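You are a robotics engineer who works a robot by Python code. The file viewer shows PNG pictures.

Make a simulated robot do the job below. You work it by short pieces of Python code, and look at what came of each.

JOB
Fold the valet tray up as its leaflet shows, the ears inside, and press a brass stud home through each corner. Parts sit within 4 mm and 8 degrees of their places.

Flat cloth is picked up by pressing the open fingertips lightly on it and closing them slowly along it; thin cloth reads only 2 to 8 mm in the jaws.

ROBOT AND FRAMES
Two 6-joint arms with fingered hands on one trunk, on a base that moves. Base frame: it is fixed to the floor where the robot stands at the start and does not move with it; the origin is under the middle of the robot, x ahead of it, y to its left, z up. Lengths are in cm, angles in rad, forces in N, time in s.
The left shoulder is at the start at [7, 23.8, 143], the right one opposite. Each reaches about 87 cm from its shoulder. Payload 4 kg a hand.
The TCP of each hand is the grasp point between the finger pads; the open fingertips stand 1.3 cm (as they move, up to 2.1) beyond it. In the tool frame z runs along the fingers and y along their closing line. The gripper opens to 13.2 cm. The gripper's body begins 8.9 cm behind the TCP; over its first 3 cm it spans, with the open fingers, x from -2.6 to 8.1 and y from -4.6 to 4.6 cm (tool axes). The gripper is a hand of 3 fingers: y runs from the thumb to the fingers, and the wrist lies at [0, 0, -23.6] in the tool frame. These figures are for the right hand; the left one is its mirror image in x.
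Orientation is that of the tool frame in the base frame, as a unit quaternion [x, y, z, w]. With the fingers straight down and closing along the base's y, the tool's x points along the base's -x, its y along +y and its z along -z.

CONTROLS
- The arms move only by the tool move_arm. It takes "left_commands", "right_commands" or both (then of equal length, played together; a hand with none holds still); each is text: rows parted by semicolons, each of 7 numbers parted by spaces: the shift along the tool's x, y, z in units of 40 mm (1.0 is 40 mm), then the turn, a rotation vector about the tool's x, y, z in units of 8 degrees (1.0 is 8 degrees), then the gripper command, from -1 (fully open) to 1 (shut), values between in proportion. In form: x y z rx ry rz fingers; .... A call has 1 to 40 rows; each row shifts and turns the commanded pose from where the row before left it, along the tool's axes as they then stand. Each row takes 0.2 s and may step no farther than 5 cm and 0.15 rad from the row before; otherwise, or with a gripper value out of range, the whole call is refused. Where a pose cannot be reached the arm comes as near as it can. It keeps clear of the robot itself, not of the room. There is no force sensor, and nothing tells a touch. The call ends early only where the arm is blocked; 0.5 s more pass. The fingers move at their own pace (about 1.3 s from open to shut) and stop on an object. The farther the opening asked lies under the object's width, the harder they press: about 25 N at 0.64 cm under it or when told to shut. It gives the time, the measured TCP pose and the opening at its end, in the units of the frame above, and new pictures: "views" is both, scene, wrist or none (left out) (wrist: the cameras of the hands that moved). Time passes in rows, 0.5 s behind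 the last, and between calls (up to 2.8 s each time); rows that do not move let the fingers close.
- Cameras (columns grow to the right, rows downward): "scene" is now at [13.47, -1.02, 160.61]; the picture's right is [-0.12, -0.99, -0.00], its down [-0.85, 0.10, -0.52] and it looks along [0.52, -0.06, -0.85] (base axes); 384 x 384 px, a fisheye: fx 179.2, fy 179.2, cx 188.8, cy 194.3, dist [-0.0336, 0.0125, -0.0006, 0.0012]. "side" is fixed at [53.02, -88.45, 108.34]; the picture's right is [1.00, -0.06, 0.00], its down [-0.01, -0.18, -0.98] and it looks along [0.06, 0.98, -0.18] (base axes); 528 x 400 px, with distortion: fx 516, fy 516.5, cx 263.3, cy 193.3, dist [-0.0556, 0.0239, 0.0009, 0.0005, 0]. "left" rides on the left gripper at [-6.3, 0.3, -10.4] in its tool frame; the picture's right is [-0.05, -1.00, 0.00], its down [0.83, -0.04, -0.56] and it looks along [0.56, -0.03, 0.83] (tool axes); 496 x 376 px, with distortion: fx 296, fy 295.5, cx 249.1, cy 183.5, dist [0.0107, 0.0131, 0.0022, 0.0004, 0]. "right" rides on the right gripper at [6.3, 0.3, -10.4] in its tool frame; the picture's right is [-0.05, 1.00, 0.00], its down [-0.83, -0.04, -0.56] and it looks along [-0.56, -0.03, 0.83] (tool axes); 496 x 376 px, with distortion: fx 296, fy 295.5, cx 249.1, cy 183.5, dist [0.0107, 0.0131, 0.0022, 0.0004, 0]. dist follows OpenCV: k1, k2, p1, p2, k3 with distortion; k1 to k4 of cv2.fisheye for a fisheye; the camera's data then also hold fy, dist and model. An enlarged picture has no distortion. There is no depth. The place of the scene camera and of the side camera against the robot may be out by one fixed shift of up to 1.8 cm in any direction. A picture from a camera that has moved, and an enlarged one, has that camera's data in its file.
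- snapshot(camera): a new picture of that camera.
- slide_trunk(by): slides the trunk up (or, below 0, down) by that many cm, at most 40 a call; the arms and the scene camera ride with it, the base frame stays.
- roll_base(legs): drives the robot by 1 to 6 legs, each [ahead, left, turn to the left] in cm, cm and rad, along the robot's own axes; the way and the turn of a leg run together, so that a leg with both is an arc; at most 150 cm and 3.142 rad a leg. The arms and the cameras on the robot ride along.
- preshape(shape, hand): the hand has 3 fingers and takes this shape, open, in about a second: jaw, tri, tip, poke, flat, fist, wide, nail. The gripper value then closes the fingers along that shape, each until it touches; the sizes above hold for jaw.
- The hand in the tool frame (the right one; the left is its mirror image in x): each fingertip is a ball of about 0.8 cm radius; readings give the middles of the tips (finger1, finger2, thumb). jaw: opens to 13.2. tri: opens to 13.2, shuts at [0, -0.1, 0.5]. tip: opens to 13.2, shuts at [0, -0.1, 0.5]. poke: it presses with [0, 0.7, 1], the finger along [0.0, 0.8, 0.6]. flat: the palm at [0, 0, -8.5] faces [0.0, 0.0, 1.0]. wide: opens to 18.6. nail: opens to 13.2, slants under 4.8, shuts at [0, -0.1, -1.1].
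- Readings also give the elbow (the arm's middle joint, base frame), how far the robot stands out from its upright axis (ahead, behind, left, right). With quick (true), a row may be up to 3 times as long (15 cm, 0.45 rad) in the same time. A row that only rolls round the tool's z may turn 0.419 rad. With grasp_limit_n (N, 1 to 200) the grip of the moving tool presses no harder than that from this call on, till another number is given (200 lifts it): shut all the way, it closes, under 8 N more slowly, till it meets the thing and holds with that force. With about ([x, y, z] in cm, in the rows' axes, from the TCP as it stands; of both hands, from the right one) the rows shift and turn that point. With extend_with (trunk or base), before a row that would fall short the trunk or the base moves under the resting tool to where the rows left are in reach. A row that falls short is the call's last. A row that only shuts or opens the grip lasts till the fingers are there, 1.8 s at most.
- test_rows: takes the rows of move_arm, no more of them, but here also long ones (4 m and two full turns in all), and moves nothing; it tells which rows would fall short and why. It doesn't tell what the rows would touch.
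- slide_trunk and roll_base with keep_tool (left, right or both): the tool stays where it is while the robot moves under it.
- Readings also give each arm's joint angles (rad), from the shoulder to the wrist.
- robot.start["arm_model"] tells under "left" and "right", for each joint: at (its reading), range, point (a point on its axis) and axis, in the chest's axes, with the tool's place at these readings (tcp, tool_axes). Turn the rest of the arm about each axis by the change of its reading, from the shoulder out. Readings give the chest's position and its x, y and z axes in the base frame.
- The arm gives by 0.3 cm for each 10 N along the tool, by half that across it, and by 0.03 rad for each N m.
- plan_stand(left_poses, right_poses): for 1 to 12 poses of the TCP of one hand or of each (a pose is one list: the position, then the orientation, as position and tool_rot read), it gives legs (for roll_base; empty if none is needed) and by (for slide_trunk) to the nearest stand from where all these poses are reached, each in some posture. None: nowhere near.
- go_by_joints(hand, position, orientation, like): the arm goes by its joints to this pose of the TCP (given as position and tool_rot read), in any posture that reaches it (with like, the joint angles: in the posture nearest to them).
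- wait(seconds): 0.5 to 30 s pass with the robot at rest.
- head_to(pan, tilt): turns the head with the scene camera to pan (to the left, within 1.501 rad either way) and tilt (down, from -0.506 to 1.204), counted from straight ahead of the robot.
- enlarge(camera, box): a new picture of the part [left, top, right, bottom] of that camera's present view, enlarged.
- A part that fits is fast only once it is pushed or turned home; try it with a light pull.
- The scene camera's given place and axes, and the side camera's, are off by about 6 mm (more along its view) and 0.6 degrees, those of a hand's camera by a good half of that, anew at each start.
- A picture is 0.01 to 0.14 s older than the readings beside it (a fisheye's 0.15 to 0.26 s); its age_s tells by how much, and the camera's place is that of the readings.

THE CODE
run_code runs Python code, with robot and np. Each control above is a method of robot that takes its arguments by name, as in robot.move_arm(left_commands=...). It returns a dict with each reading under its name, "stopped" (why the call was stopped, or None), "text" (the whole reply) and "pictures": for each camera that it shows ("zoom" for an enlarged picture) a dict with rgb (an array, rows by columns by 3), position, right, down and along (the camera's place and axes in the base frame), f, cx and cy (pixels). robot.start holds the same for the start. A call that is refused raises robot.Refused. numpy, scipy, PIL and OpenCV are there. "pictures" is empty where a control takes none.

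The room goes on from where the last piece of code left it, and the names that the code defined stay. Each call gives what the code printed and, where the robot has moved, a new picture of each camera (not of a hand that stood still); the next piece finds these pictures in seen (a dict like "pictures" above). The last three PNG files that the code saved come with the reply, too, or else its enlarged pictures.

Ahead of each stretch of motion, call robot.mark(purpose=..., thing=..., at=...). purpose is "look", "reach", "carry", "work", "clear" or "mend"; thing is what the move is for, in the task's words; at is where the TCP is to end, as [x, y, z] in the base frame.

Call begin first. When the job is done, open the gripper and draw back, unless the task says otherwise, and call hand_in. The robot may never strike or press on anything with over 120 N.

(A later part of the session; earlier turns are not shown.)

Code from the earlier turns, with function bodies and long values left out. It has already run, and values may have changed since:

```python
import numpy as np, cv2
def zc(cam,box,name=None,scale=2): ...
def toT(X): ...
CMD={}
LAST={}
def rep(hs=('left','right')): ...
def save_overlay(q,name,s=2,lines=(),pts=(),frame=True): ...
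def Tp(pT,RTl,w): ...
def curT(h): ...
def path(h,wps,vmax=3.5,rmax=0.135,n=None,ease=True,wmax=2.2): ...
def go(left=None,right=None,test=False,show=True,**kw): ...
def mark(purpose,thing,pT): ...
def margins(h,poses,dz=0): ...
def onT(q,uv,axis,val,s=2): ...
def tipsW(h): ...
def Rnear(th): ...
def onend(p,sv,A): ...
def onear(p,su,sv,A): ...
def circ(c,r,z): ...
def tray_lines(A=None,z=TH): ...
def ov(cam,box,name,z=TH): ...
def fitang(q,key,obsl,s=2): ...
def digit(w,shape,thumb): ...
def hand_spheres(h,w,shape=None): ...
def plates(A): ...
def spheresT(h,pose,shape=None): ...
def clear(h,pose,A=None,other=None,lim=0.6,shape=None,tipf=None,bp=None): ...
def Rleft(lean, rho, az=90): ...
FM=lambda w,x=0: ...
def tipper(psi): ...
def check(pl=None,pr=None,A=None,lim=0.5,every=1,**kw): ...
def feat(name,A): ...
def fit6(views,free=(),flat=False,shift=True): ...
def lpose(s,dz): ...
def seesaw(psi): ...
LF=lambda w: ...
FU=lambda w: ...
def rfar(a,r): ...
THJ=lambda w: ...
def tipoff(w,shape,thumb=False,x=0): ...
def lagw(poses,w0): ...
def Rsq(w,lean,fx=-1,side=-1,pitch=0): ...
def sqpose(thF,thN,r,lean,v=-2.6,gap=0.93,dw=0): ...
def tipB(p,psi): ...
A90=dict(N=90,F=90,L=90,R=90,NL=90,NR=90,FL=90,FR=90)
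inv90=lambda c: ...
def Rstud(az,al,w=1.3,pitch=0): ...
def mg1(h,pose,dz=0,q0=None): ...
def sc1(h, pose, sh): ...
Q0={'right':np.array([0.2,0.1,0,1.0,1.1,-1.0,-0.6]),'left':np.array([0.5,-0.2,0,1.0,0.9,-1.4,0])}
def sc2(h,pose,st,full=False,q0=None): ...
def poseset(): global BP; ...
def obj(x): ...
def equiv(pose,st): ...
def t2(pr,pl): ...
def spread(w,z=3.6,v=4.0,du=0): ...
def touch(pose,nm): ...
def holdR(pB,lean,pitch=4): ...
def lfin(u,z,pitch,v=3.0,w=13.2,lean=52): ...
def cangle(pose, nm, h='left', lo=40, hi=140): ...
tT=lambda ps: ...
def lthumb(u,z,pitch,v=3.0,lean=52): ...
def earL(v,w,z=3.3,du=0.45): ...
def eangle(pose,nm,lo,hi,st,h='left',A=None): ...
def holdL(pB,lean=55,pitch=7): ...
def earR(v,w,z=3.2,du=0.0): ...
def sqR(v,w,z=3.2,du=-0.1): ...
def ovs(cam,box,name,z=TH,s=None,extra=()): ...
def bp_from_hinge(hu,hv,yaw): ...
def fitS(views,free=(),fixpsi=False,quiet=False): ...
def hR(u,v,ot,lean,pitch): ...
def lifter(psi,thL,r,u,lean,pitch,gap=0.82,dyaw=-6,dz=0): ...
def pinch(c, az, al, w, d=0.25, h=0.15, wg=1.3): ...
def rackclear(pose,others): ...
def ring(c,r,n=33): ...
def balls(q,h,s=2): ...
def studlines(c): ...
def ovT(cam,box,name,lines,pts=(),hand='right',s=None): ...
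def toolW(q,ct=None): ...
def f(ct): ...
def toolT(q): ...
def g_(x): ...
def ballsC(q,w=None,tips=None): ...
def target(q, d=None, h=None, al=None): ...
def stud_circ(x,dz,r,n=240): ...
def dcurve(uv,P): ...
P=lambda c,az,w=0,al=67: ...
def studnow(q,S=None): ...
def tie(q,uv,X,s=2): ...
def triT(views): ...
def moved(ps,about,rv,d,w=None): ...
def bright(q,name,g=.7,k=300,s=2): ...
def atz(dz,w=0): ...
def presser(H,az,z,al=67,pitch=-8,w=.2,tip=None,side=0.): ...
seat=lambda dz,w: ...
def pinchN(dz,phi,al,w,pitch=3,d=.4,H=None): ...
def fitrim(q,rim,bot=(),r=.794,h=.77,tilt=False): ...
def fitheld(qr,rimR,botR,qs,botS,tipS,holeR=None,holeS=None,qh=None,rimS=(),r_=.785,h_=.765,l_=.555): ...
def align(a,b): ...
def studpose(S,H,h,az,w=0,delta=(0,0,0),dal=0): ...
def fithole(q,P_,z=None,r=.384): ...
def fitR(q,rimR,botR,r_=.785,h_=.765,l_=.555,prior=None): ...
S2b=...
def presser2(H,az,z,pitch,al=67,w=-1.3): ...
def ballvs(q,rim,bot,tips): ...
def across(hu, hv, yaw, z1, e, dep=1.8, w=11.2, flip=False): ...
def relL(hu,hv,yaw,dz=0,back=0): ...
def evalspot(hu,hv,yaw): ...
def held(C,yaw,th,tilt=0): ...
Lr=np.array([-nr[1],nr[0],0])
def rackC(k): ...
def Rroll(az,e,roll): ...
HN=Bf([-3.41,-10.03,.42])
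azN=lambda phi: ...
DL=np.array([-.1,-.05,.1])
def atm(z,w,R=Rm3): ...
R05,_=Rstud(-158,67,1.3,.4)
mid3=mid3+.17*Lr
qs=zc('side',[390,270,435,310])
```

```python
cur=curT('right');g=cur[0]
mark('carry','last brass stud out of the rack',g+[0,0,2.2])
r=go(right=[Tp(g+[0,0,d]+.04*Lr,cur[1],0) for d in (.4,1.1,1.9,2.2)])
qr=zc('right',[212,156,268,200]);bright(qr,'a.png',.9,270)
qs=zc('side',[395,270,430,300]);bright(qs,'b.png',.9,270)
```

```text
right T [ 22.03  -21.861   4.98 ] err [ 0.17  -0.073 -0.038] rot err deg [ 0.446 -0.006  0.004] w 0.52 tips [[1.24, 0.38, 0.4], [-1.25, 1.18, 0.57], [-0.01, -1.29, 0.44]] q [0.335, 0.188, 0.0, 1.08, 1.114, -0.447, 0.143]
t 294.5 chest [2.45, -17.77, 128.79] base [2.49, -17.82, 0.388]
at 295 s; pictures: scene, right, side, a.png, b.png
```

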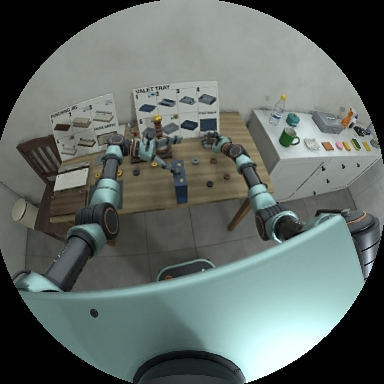

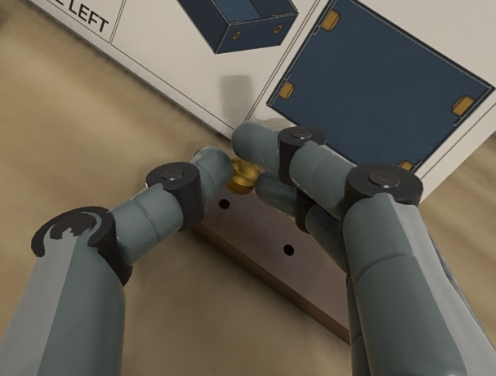

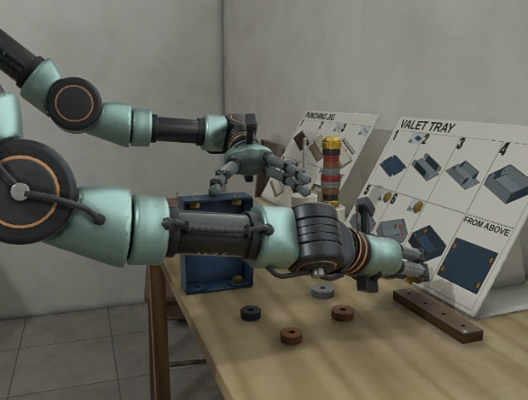

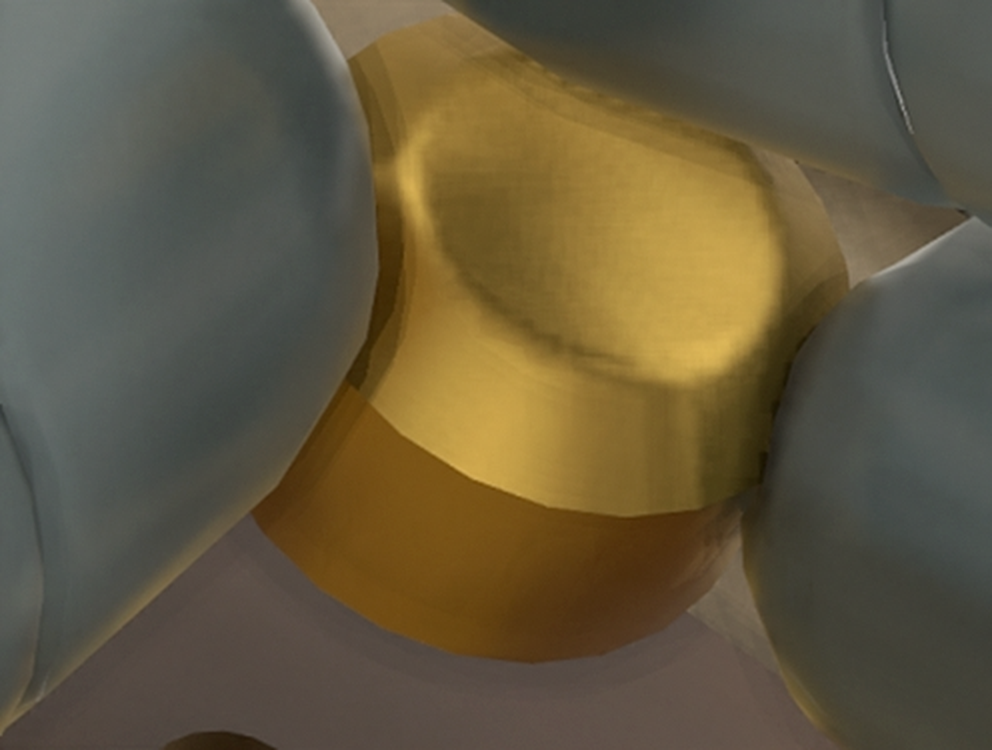

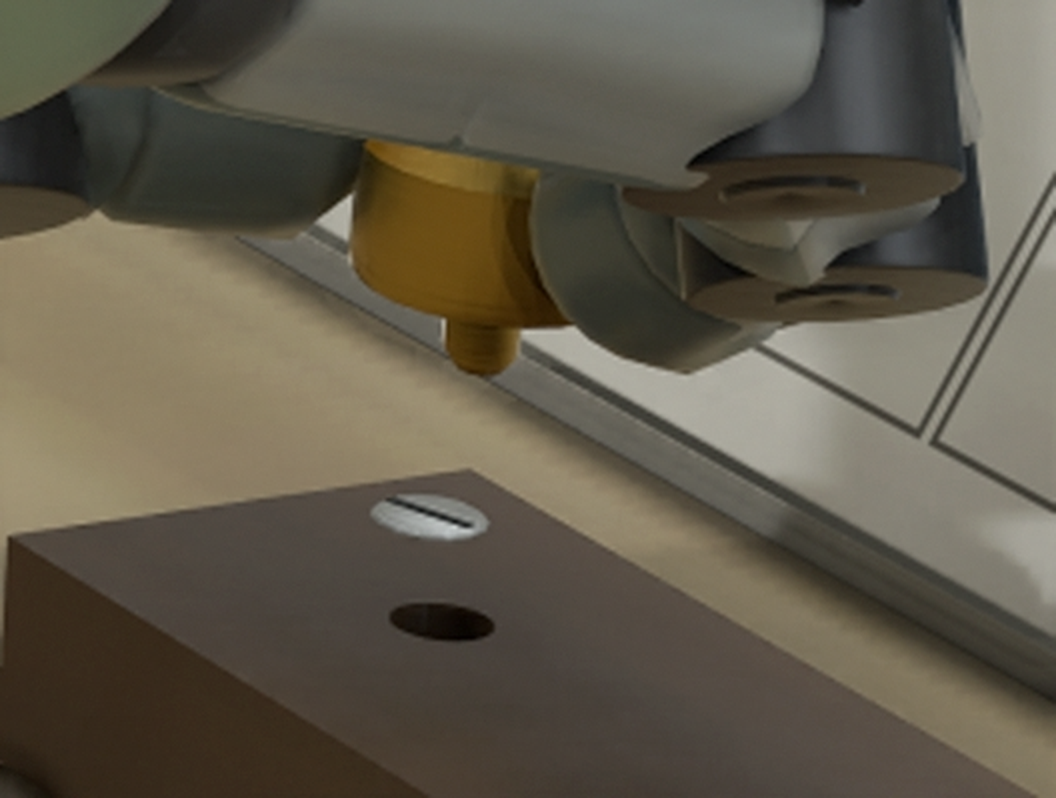

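```python
S4,x,tip=fitR(qr,[(347,381),(400,433),(472,479),(550,507),(632,517),(705,510),(755,487),(849,285),(843,250),(822,200),(797,162),(450,15),(400,28),(350,60)],[(252,512),(275,545),(320,590),(387,631),(460,656),(535,662),(605,654),(665,628),(712,590)])
print(S4,S2b)
hv=studpose(S4,HN+[.15,0,0],1.75,azN(40),delta=DL)
wps=[studpose(S4,[19.5,-21.5,0],4.0,-152),studpose(S4,[7.5,-18,0],4.4,-105),studpose(S4,HN+[4.3,-7,0],2.6,-66,delta=DL),studpose(S4,HN+[1.3,-2.4,0],1.85,azN(38),delta=DL),hv]
mv=path('right',wps,vmax=3.0)
check(None,[(p[0],p[1],.75) for p in mv],A90,tipf=inv90,lim=1.0)
ps=Tp(*studpose(S4,HN,-.1,azN(40),.75,DL));print(clear('right',ps,A90,None,.4,tipf=inv90),mg1('right',ps,0,Q0['right']))
```

```text
rim [ 22.678 -21.667   4.387] tilt rv [1.169 1.152] tip [ 22.652 -21.64    3.068] res [ 0.2 -0.  -0.1 -0.3 -0.3  1.2 -0.1 -1.1 -0.  -0.  -0.5  0.1  1.1 -0.  -1.3 -0.3  0.7  0.5  0.2 -1.  -0.1  0.1  1.3]
{'c': array([-0.472,  0.013,  0.764]), 'ax': array([ 0.848,  0.374, -0.376])} {'c': array([-0.505,  0.174,  0.793]), 'ax': array([ 0.843,  0.379, -0.38 ])}
15 right {'wallN': (0.73, 'th nail')}
16 right {'base': (0.81, 'f+ nail'), 'wallN': (0.11, 'th nail')}
R {'err': np.float64(0.0), 'j2': np.float64(0.286), 'lim': [1.4, 0.45, 0.48, 1.28, 0.07, 1.96], 'step': np.float64(0.13), 'qend': [0.64, 0.05, 0.55, 0.99, -1.93, -1.03]}
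{'table': [(0.3, 'f- tip'), (0.31, 'f- nail'), (0.32, 'th nail')], 'wallN': [(-0.04, 'th nail'), (0.19, 'th tip'), (0.33, 'th dist')], 'endR': [(0.09, 'f- tip'), (0.1, 'f- nail'), (0.11, 'th nail')], 'earNR': [(-0.11, 'f- tip'), (-0.1, 'f- nail'), (-0.09, 'th nail')]} e0.0 j2 +0.32 lim 0.17 q[0.77, 0.05, 0.25, 0.94, -1.83, -1.19]
at 295 s; pictures: none, as the robot has not moved
```

```python
mark('carry','last brass stud to the near lower corner',hv[0])
r=go(right=mv)
```

```text
right T [-6.099 -5.737  3.7  ] err [ 0.206  0.001 -0.012] rot err deg [ 0.066  0.009 -0.053] w 0.54 tips [[1.25, 0.32, 0.39], [-1.25, 1.18, 0.57], [0.05, -1.31, 0.32]] q [0.618, 0.049, 0.0, 0.616, 1.004, -1.953, -1.0]
t 298.5 chest [2.35, -17.72, 128.43] base [2.49, -17.82, 0.388]
at 299 s; pictures: scene, right, side
```

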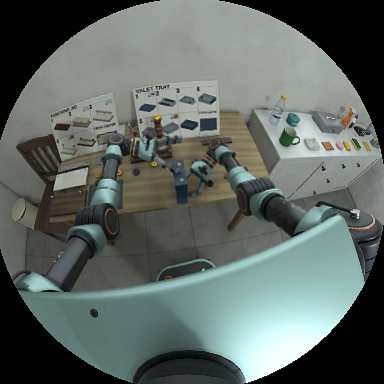

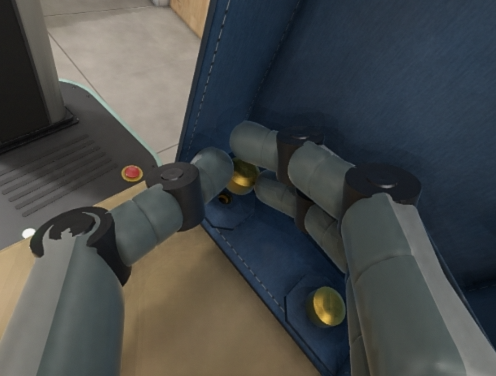

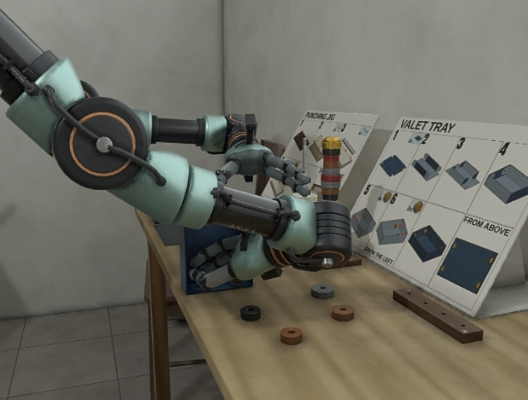

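```python
qr=zc('right',[212,156,268,200]);bright(qr,'a.png',.8,280)
qh=zc('right',[213,188,245,216]);bright(qh,'b.png',.8,280)
qs=zc('side',[180,264,218,298]);bright(qs,'c.png')
print(studnow(qr,S4),toolT(qr)[0],curT('right')[0])
```

```text
(array([-6.505, -4.939,  3.006]), array([ 0.001, -0.001,  1.   ]), array([-6.506, -4.938,  1.686])) [-6.333 -5.497  3.688] [-6.305 -5.738  3.712]
at 299 s; pictures: a.png, b.png, c.png
```

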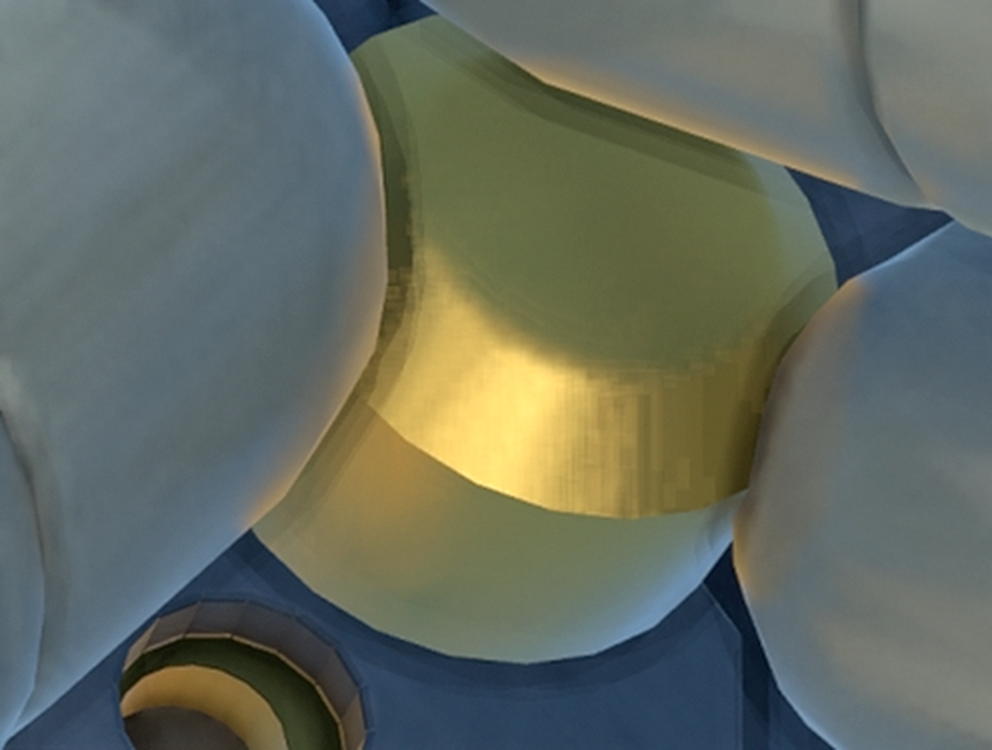

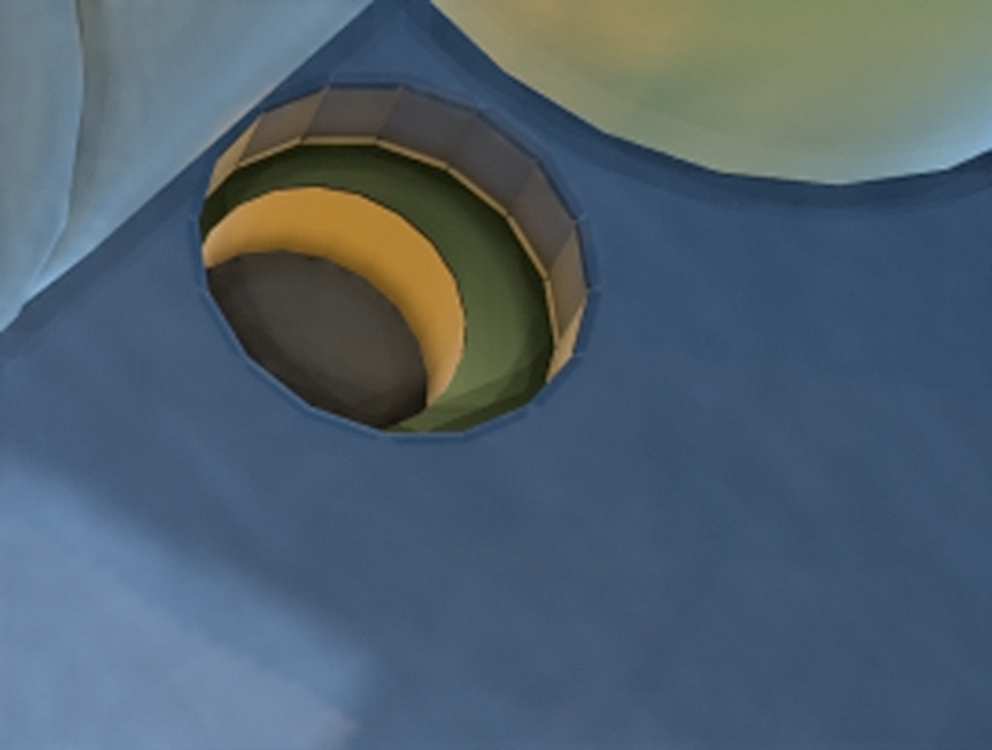

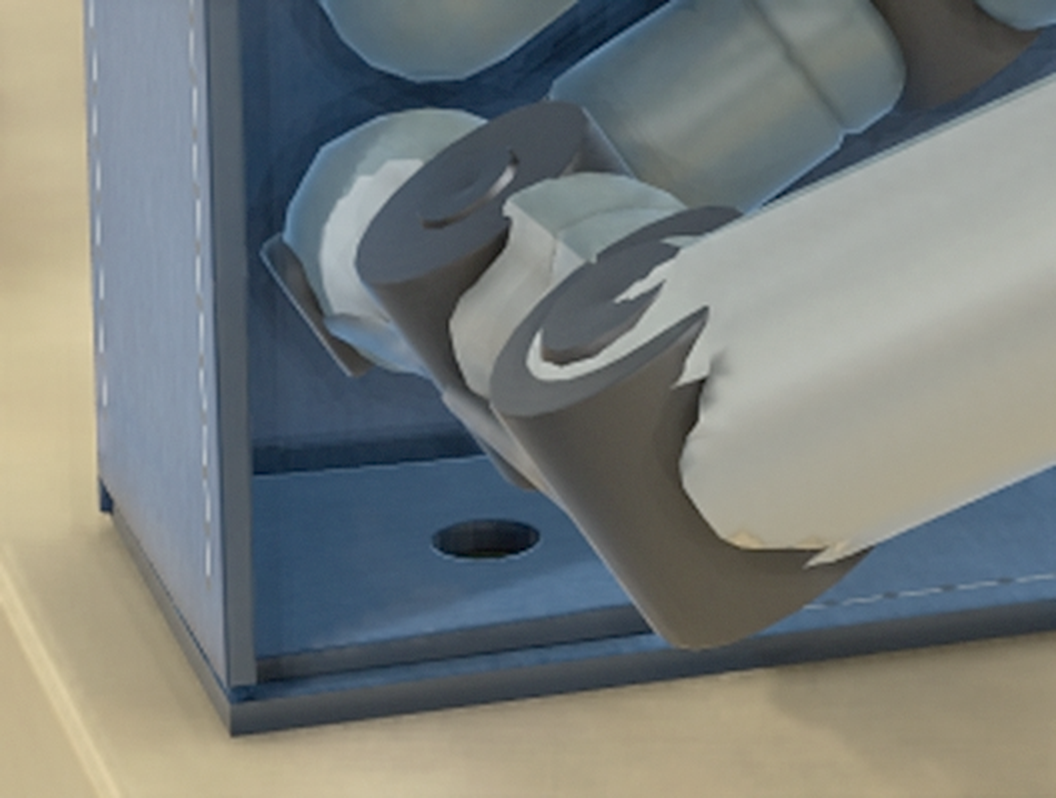

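```python
holeP=[(199,221),(213,162),(258,115),(328,87),(402,86),(476,110),(537,158),(578,221),(590,292),(576,355),(530,406),(463,433),(385,434),(308,406),(248,354),(208,290)]
H,res=fithole(qh,holeP);print(H,res)
S4,x,tip=fitR(qr,[(368,404),(408,440),(477,484),(554,511),(632,519),(703,510),(746,491),(837,283),(833,262),(812,205),(787,167),(437,15),(385,32),(352,52)],[(251,529),(265,550),(310,592),(378,631),(452,657),(528,664),(598,655),(658,627),(705,586)])
G=onT(qh,(338,302),2,H[2]-.3);print('D hole',H-tip,'D grommet',G-tip,'G-H',G-H)
save_overlay(qh,'b.png',2,[ring(H,.384),ring(H-[0,0,.24],.384),ring(G,.255),ring(G-[0,0,.26],.255)]);rep(('left',))
```

```text
[-6.619 -5.102  0.531] [ 0.1  1.2  0.1 -0.6 -0.5 -0.  -0.2  0.1 -0.1  0.7  0.3 -0.3 -0.2 -0.2 -0.8  0.1]
rim [-6.51  -4.964  3.015] tilt rv [-1.595  0.863] tip [-6.53  -5.001  1.695] res [-0.7 -0.4  0.5  0.5  0.1  0.7 -0.  -1.4 -0.8  0.2 -0.3  0.7  0.5  0.  -0.8  0.6  0.8 -0.6 -0.6 -1.1 -0.1  0.4  2.2]
D hole [-0.089 -0.101 -1.164] D grommet [-0.156 -0.085 -1.464] G-H [-0.068  0.016 -0.3  ]
left T [ 4.179 -5.641 16.4  ] err [-0.057  0.083  0.302] rot err deg [-0.005  0.622  0.064] w 13.18 tips [[-1.27, 7.39, 0.66], [1.16, 7.32, 0.59], [-0.05, -7.46, 0.48]] q [0.724, -0.192, 0.0, 0.756, 1.124, -1.655, -0.148]
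t 298.5 chest [2.35, -17.72, 128.43] base [2.49, -17.82, 0.388]
at 299 s; pictures: b.png
```

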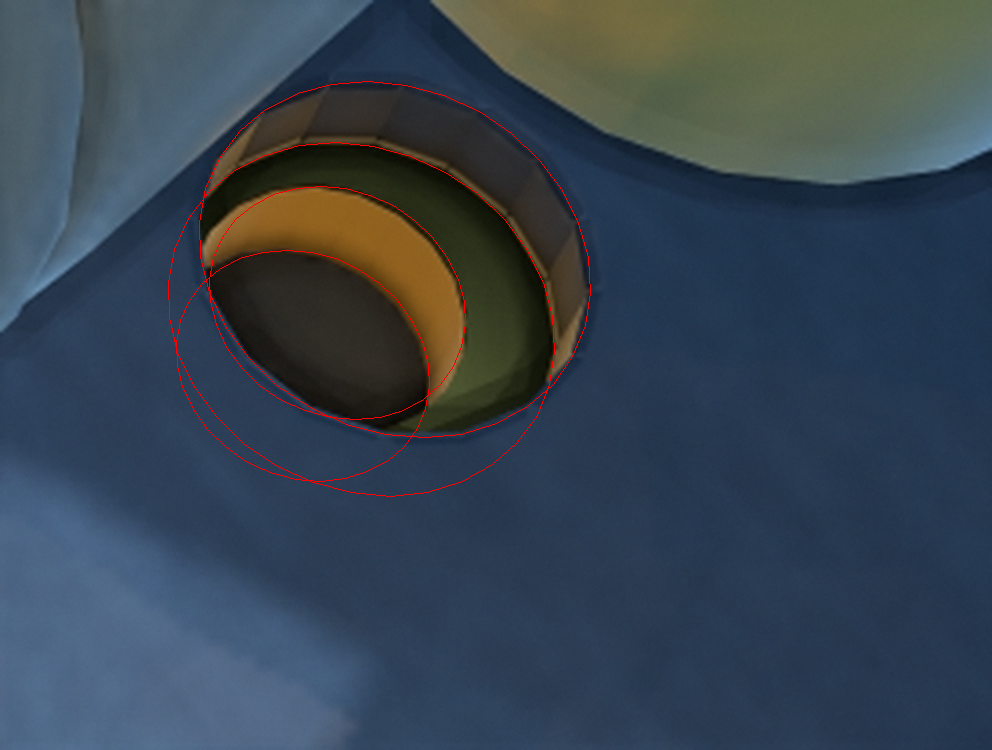

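```python
cur=curT('right');tipc=cur[0]+cur[1]@(S4['c']-1.32*S4['ax'])
steps=[(.3,.7),(.7,1),(1.03,1),(1.32,1),(1.58,1),(1.78,1)]
pr=[Tp(*moved(cur,tipc,[.8*f,-.4*f,0],[-.15*f,-.085*f,-d])) for d,f in steps]
print(margins('right',pr));t=go(right=pr,test=True)
if 'every row' in t['text']:
    mark('work','last brass stud into the near lower hole',tT(pr[-1])[0])
    r=go(right=pr)
```

```text
{'err': np.float64(0.0), 'j2': np.float64(0.289), 'lim': [1.79, 0.45, 0.31, 1.86, 0.07, 1.85], 'step': np.float64(0.05), 'qend': [0.72, 0.05, 0.35, 0.96, -1.87, -1.15]}
6 rows: every row is in reach
right fingertips at the last pose, as now bent (base frame): [[46.0, -8.1, 81.0], [47.5, -6.9, 79.2], [46.1, -9.3, 79.4]]
right T [-6.143 -5.744  1.92 ] err [ 0.326  0.106 -0.006] rot err deg [ 0.025 -0.228  0.107] w 0.55 tips [[1.25, 0.32, 0.39], [-1.25, 1.18, 0.57], [0.05, -1.31, 0.32]] q [0.689, 0.051, 0.0, 0.417, 0.97, -1.887, -1.126]
t 300.2 chest [2.42, -17.65, 128.31] base [2.49, -17.82, 0.388]
at 300 s; pictures: scene, right, side
```

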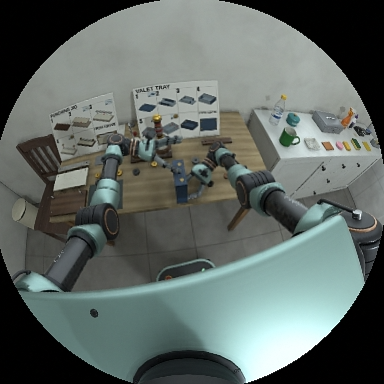

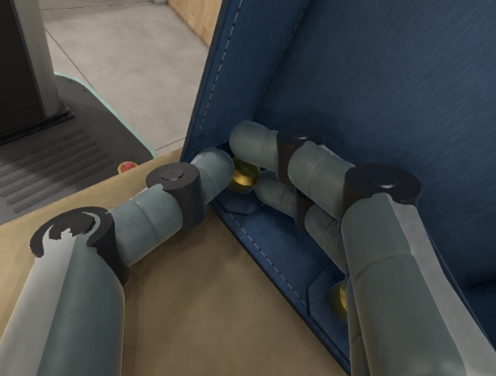

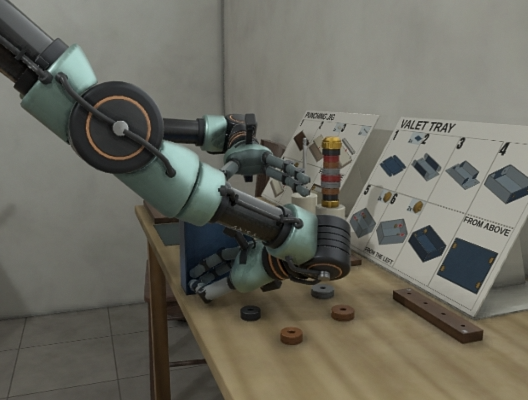

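```python
qrw=zc('right',[190,130,290,230]);bright(qrw,'a.png',.8,280)
qs=zc('side',[180,264,218,298]);bright(qs,'c.png')
```

```text
at 300 s; pictures: a.png, c.png
```

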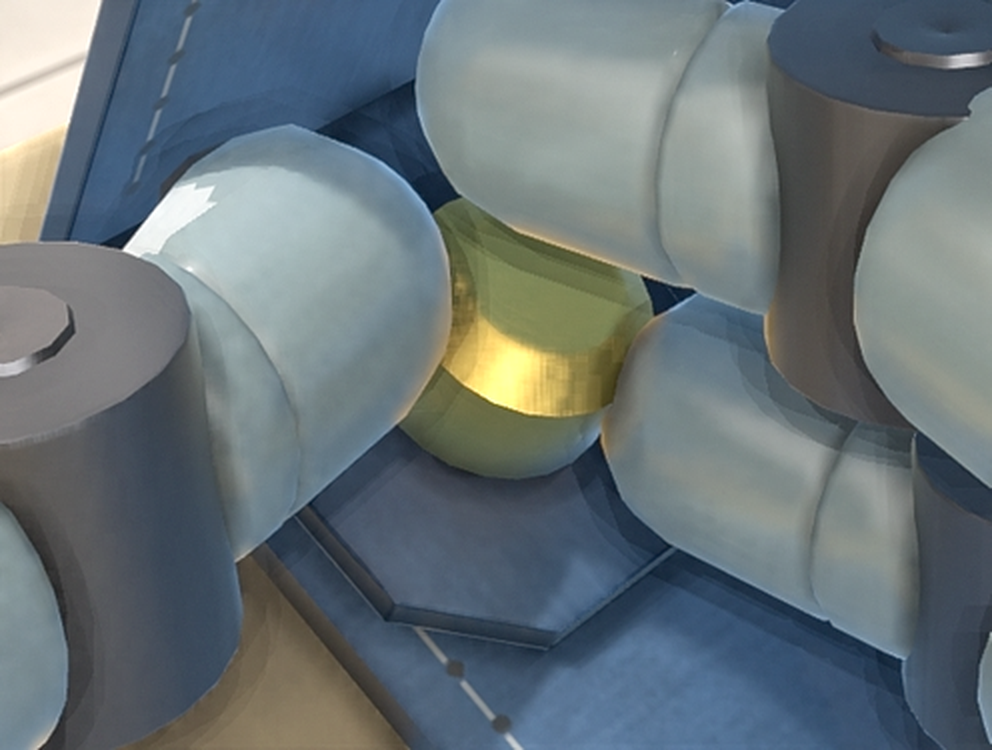

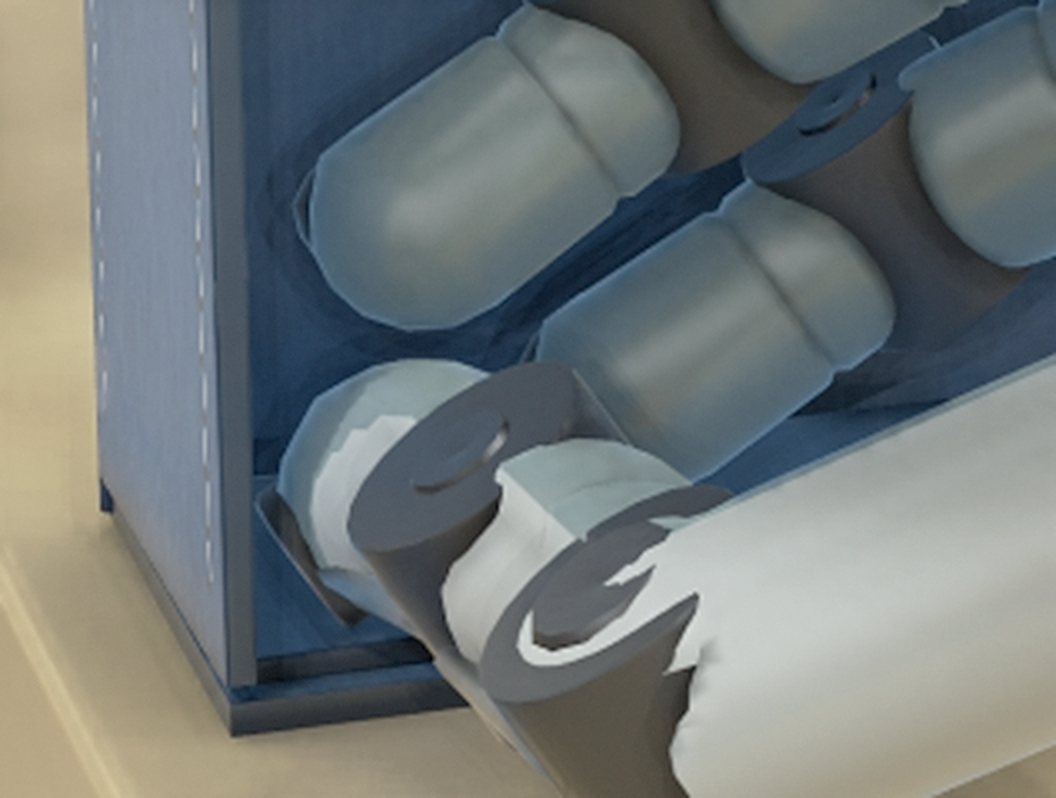

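```python
cur=curT('right');AX=cur[0]+cur[1]@S4['c'];print(AX,HN)
a_=np.radians(azN(40));nn=np.array([np.cos(a_),np.sin(a_),0]);LL=np.array([-np.sin(a_),np.cos(a_),0])
op=[Tp(cur[0]+.03*LL+.1*nn+[0,0,.08],cur[1],1.3),Tp(cur[0]+.08*LL+.25*nn+[0,0,.2],cur[1],1.3),Tp(*moved(cur,AX,[0,0,-2],.15*LL+.5*nn+[0,0,.7],1.3)),Tp(*moved(cur,AX,[0,0,-4],.2*LL+.6*nn+[0,0,1.4],1.3))]
HNc=np.array([AX[0]+.03,AX[1]-.08,.42])
hv=presser2(HNc,azN(30),2.72,-12,w=0)
CM=dict(CMD);CMD['right']=list(op[-1]);mv=path('right',[hv],n=3);CMD['right']=CM['right'];mv=[(p[0],p[1],0) for p in mv]
check(None,op+[(p[0],p[1],w) for p,w in zip(mv,(-.3,-.8,-1.1))],A90,tipf=inv90,lim=.3)
mark('reach','last brass stud head, to press it home',hv[0])
r=go(right=op+[(op[-1][0],op[-1][1],0)]+mv,grasp_limit_n=12)
```

```text
[-6.641 -5.308  1.259] [-6.526 -5.129  0.42 ]
0 right {'wallN': (-0.04, 'th nail'), 'endR': (0.14, 'th nail'), 'earNR': (-0.02, 'th tip')}
1 right {'wallN': (0.09, 'th nail'), 'endR': (0.28, 'th nail'), 'earNR': (0.11, 'th nail')}
2 right {'wallN': (0.26, 'th nail')}
3 right {'wallN': (0.29, 'th nail')}
5 right {'wallN': (0.17, 'th nail')}
6 right {'wallN': (-0.07, 'th nail')}
R {'err': np.float64(0.0), 'j2': np.float64(0.273), 'lim': [1.65, 0.45, 0.34, 1.78, 0.07, 1.86], 'step': np.float64(0.15), 'qend': [0.5, 0.06, 0.81, 1.08, -1.94, -0.63]}
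right T [-6.9  -5.35  4.13] err [0.066 0.114 0.21 ] rot err deg [ 0.263 -0.066 -0.403] w 0.0 tips [[1.25, 0.32, 0.39], [-1.15, 0.31, 0.35], [0.02, -0.28, 0.33]] q [0.485, 0.063, 0.0, 0.841, 1.094, -1.939, -0.616]
t 303.1 chest [2.41, -17.64, 128.45] base [2.49, -17.82, 0.388]
at 303 s; pictures: scene, right, side
```

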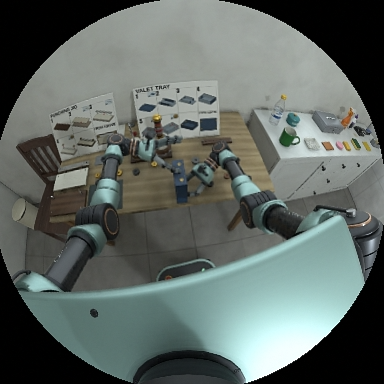

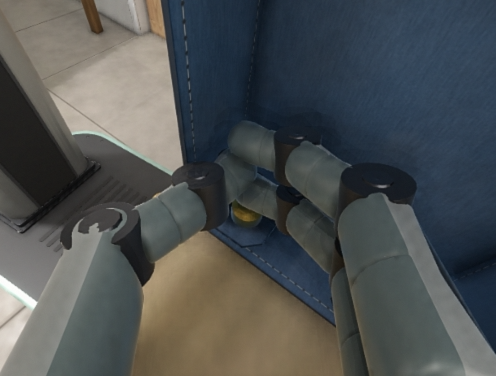

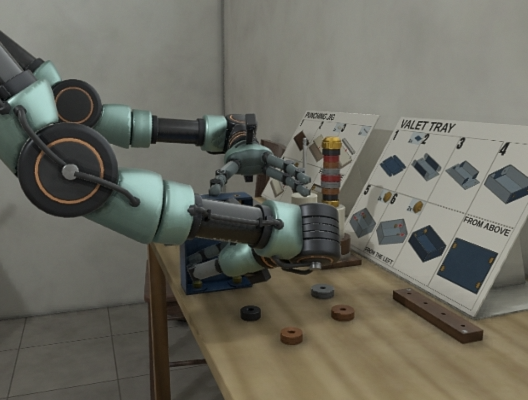

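```python
qrw2=zc('right',[195,140,295,240]);bright(qrw2,'a.png',.8,280)
qs=zc('side',[180,264,218,298]);bright(qs,'c.png')
print(toT(tipsW('right'))-HNc,toolT(qrw2)[0],curT('right')[0])
```

```text
[[-0.646  0.807  4.758]
 [ 0.169  0.236  2.574]
 [-0.684  0.138  3.563]] [-6.929 -5.088  3.937] [-6.966 -5.464  3.92 ]
at 305 s; pictures: a.png, c.png
```

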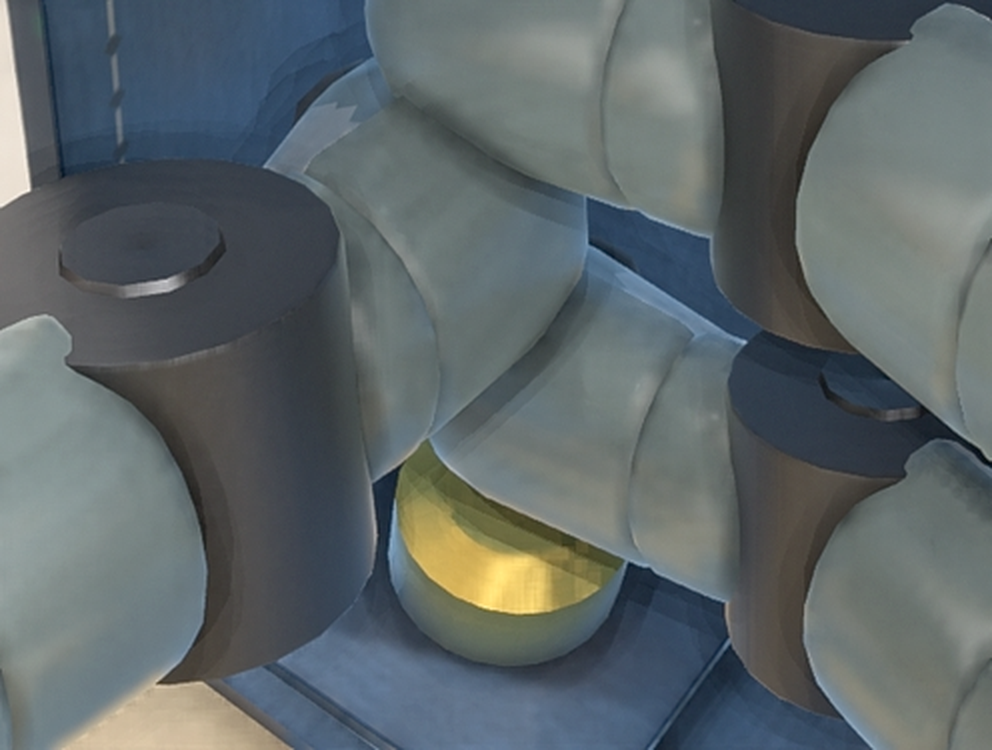

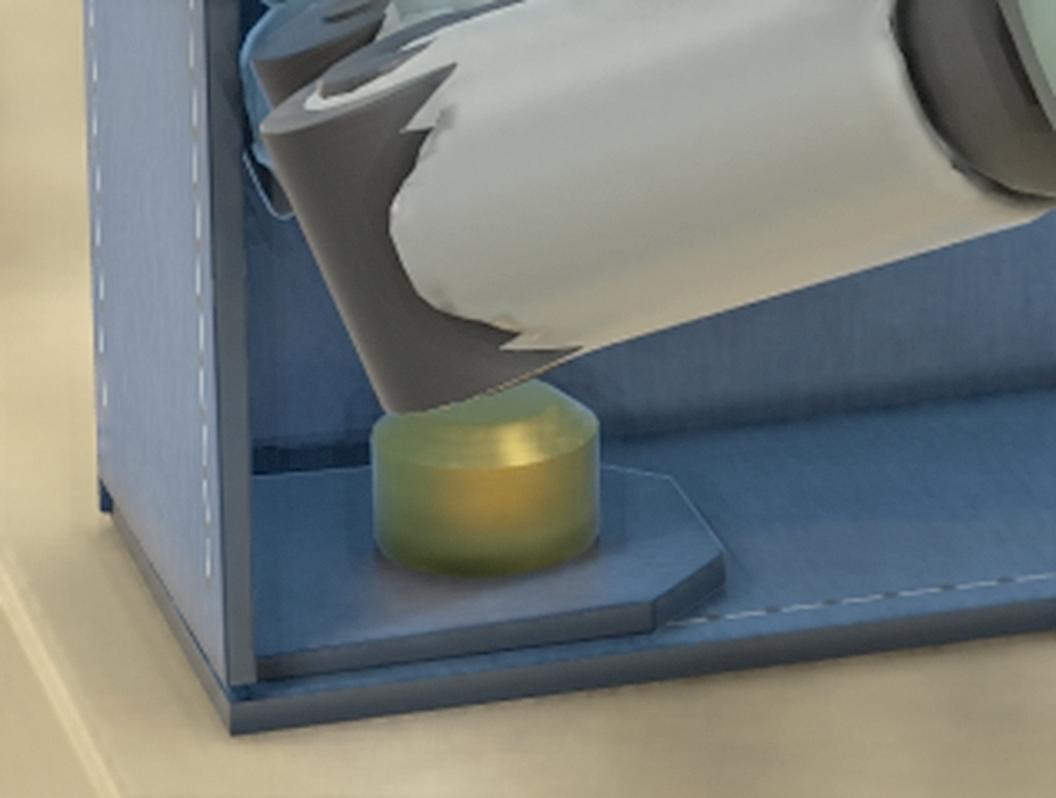

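```python
x,b=ballvs(qrw2,[(397,490),(403,540),(435,585),(485,610),(535,614),(585,600),(620,570),(410,462)],[(389,535),(400,600),(440,645),(500,665),(560,656),(605,620),(622,585)],LAST['right_fingertips'][1])
d=b-x[:3];gap=d[2]-1.04;print(d,gap)
cur=curT('right');tot=float(np.clip(gap,.35,.6))+.72
pr=[Tp(cur[0]+[-np.clip(d[0],-.2,.2)*.8,-np.clip(d[1],-.2,.2)*.8,-tot*f],cur[1],0) for f in (.22,.46,.68,.86,1)]
mark('work','last brass stud: press it home',tT(pr[-1])[0])
r=go(right=pr)
```

```text
stud [-6.456 -4.946  1.224] ball-stud [-0.013  0.056  1.577] 4.2
[-0.013  0.056  1.577] 0.5372161085478127
right T [-6.885 -5.302  3.47 ] err [0.071 0.207 0.807] rot err deg [ 0.854 -0.217  0.058] w 0.0 tips [[1.25, 0.32, 0.39], [-1.19, 0.13, 0.29], [0.02, -0.28, 0.33]] q [0.518, 0.061, 0.0, 0.756, 1.079, -1.923, -0.672]
t 306.9 chest [2.27, -17.69, 128.44] base [2.49, -17.83, 0.388]
at 307 s; pictures: scene, right, side
```

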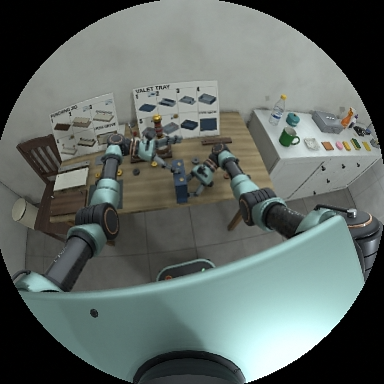

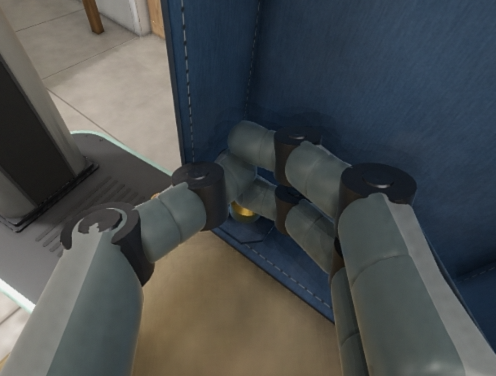

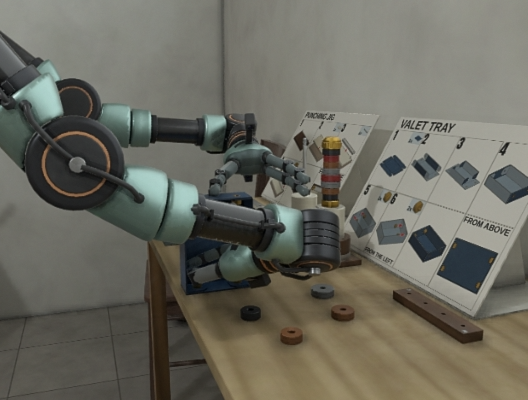

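```python
qrw3=zc('right',[195,140,295,240]);bright(qrw3,'a.png',.8,280)
qs=zc('side',[180,264,218,298]);bright(qs,'c.png')
```

```text
at 309 s; pictures: a.png, c.png
```

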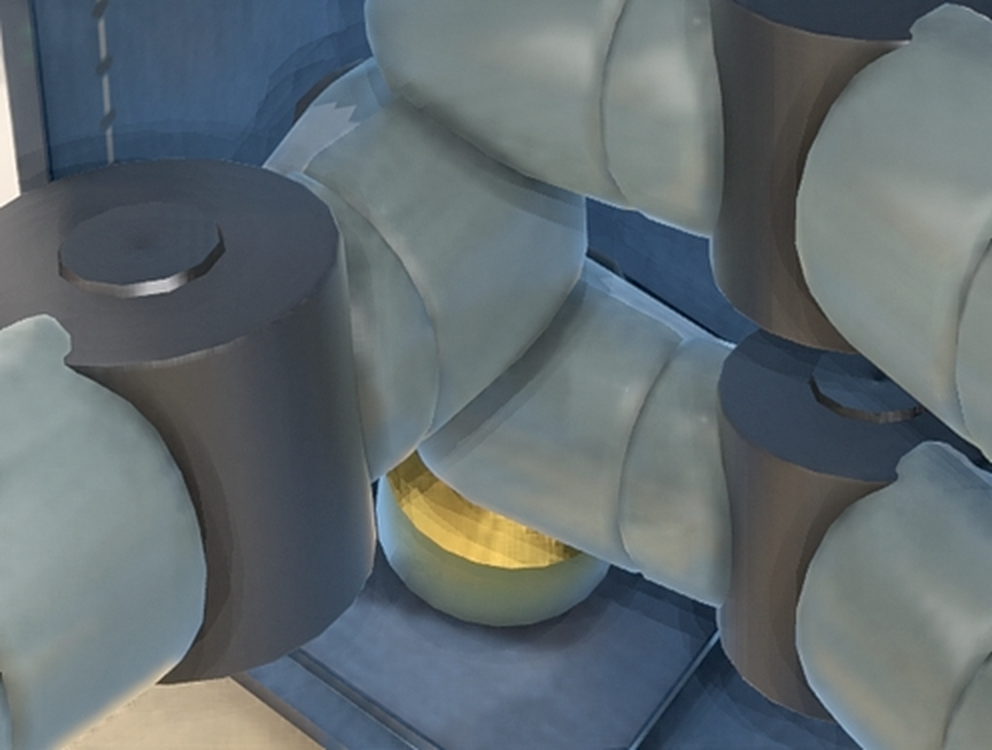

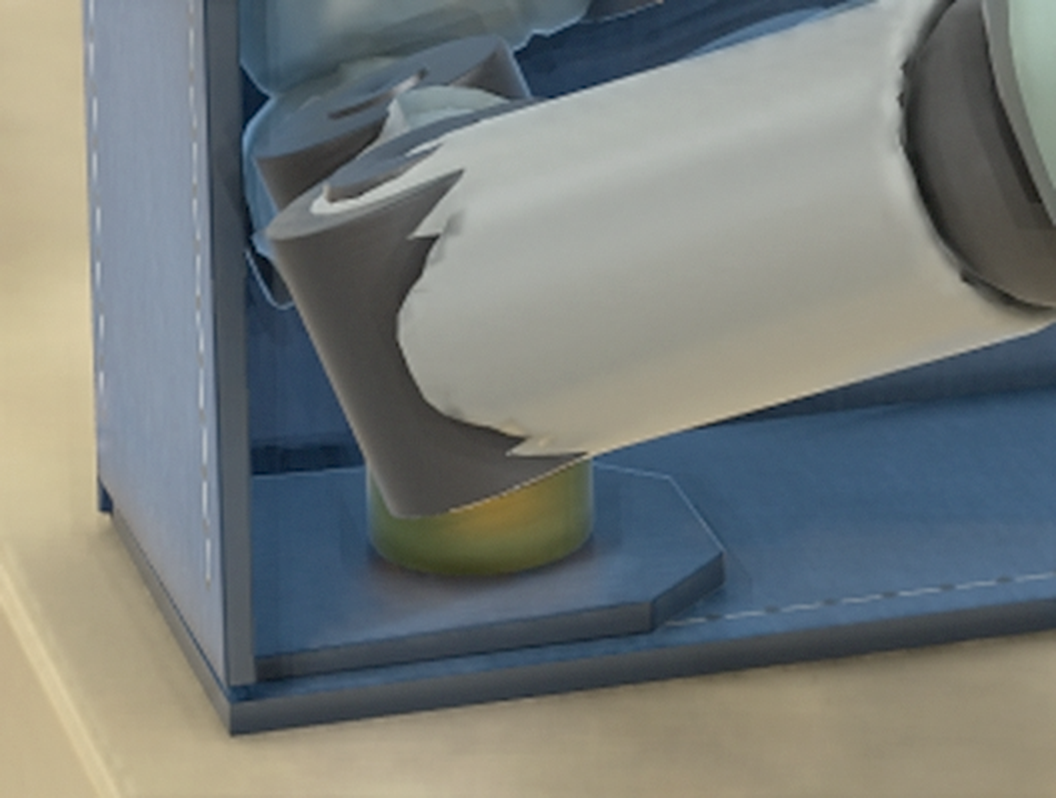

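```python
cur=curT('right')
p1=[Tp(cur[0]+[0,0,.6],cur[1],0),Tp(cur[0]+[0.05,0,1.2],cur[1],0)]
CM=dict(CMD);CMD['right']=list(p1[-1]);mv=path('right',[tT(op[3])],n=3);CMD['right']=CM['right']
mv=[(p[0],p[1],w) for p,w in zip(mv,(0,0,1.3))]
g=tT(op[0]);g=(g[0]-.12*nn+.03*LL-[0,0,.03],g[1],1.3)
mark('reach','last brass stud, to try it',g[0])
r=go(right=p1+mv+[op[3],op[2],op[1],Tp(*g)],show=False)
mark('work','last brass stud: try it with a light pull',g[0]+[0,0,.3])
r=go(right=[Tp(g[0],g[1],0)],grasp_limit_n=5)
```

```text
right T [-6.245 -5.869  1.98 ] err [ 0.189 -0.071  0.004] rot err deg [ 0.277 -0.035 -0.044] w 0.7 tips [[1.2, 0.62, 0.31], [-1.12, 1.1, 0.54], [0.02, -1.29, 0.32]] q [0.696, 0.051, 0.0, 0.405, 0.972, -1.885, -1.129]
t 311.8 chest [2.4, -17.75, 128.44] base [2.49, -17.83, 0.388]
at 312 s; pictures: scene, right, side
```

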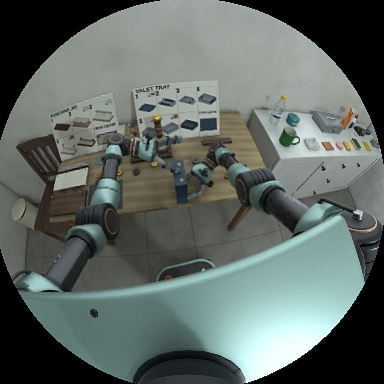

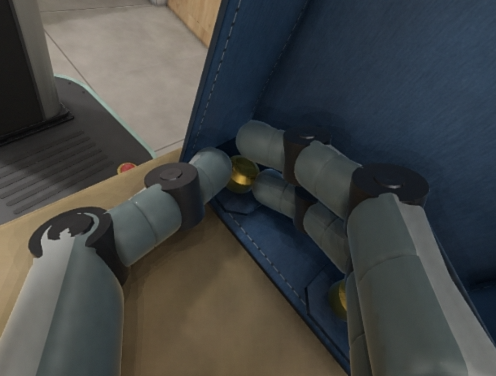

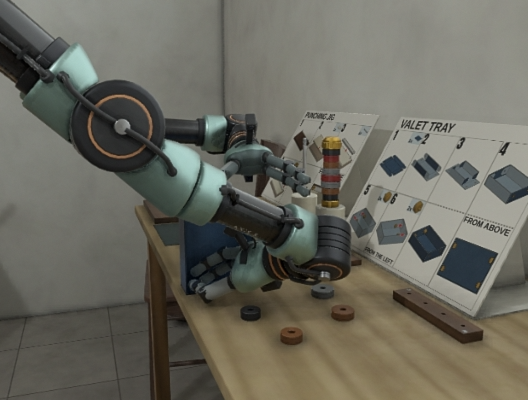

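```python
qa=zc('right',[190,130,290,230]);bright(qa,'a.png',.8,280)
r=go(right=[Tp(g[0]+[0,0,d],g[1],0) for d in (.15,.32)])
```

```text
right T [-6.083 -5.721  2.27 ] err [ 0.351  0.077 -0.026] rot err deg [ 0.369  0.019 -0.203] w 0.56 tips [[1.2, 0.62, 0.31], [-1.2, 0.96, 0.4], [0.04, -1.28, 0.46]] q [0.67, 0.051, 0.0, 0.464, 0.984, -1.902, -1.1]
t 312.9 chest [2.44, -17.72, 128.44] base [2.49, -17.82, 0.388]
at 313 s; pictures: scene, right, side, a.png
```

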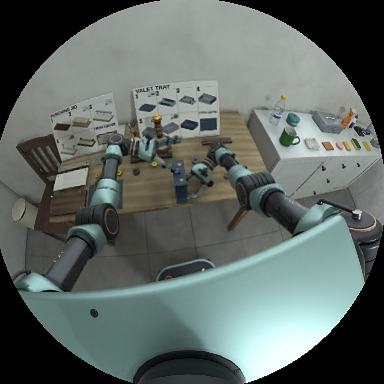

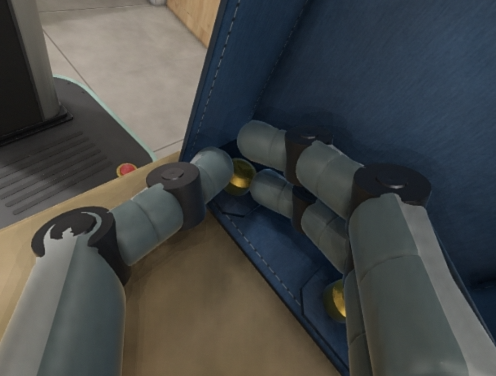

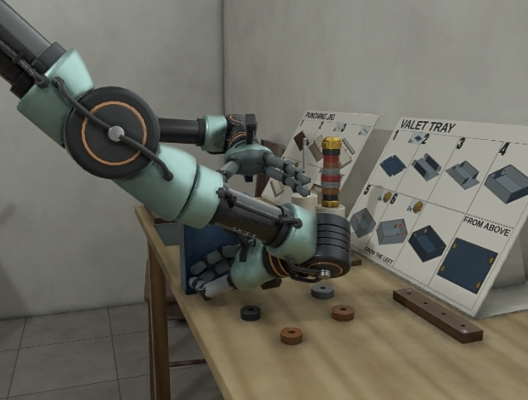

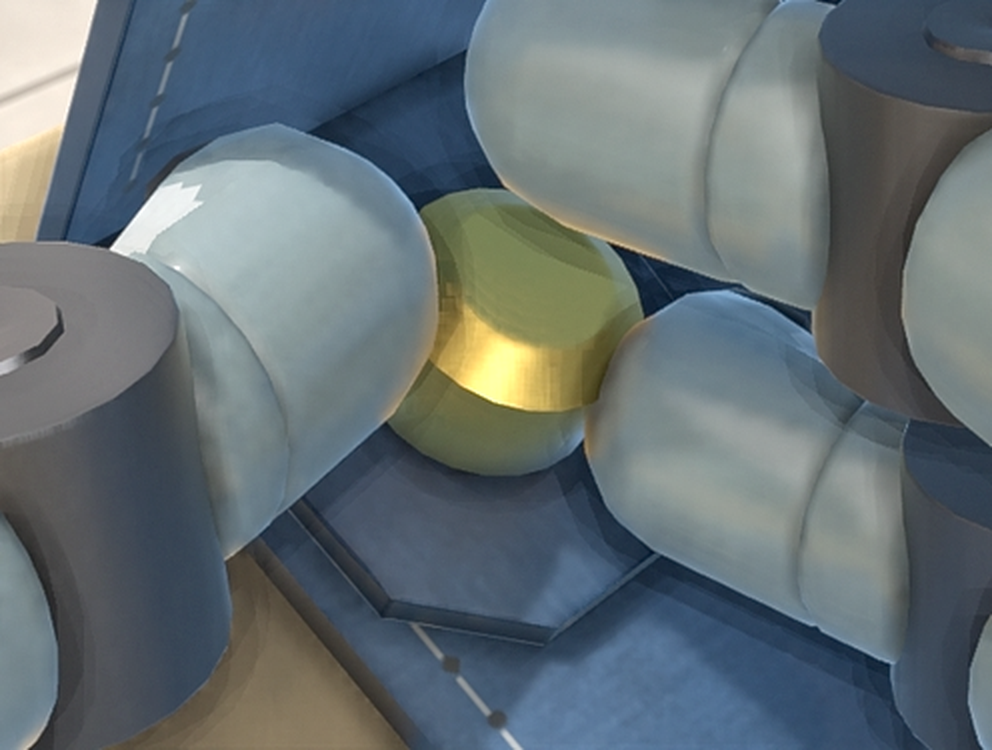

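```python
qb=zc('right',[190,130,290,230]);bright(qb,'b.png',.8,280)
```

```text
at 313 s; pictures: b.png
```

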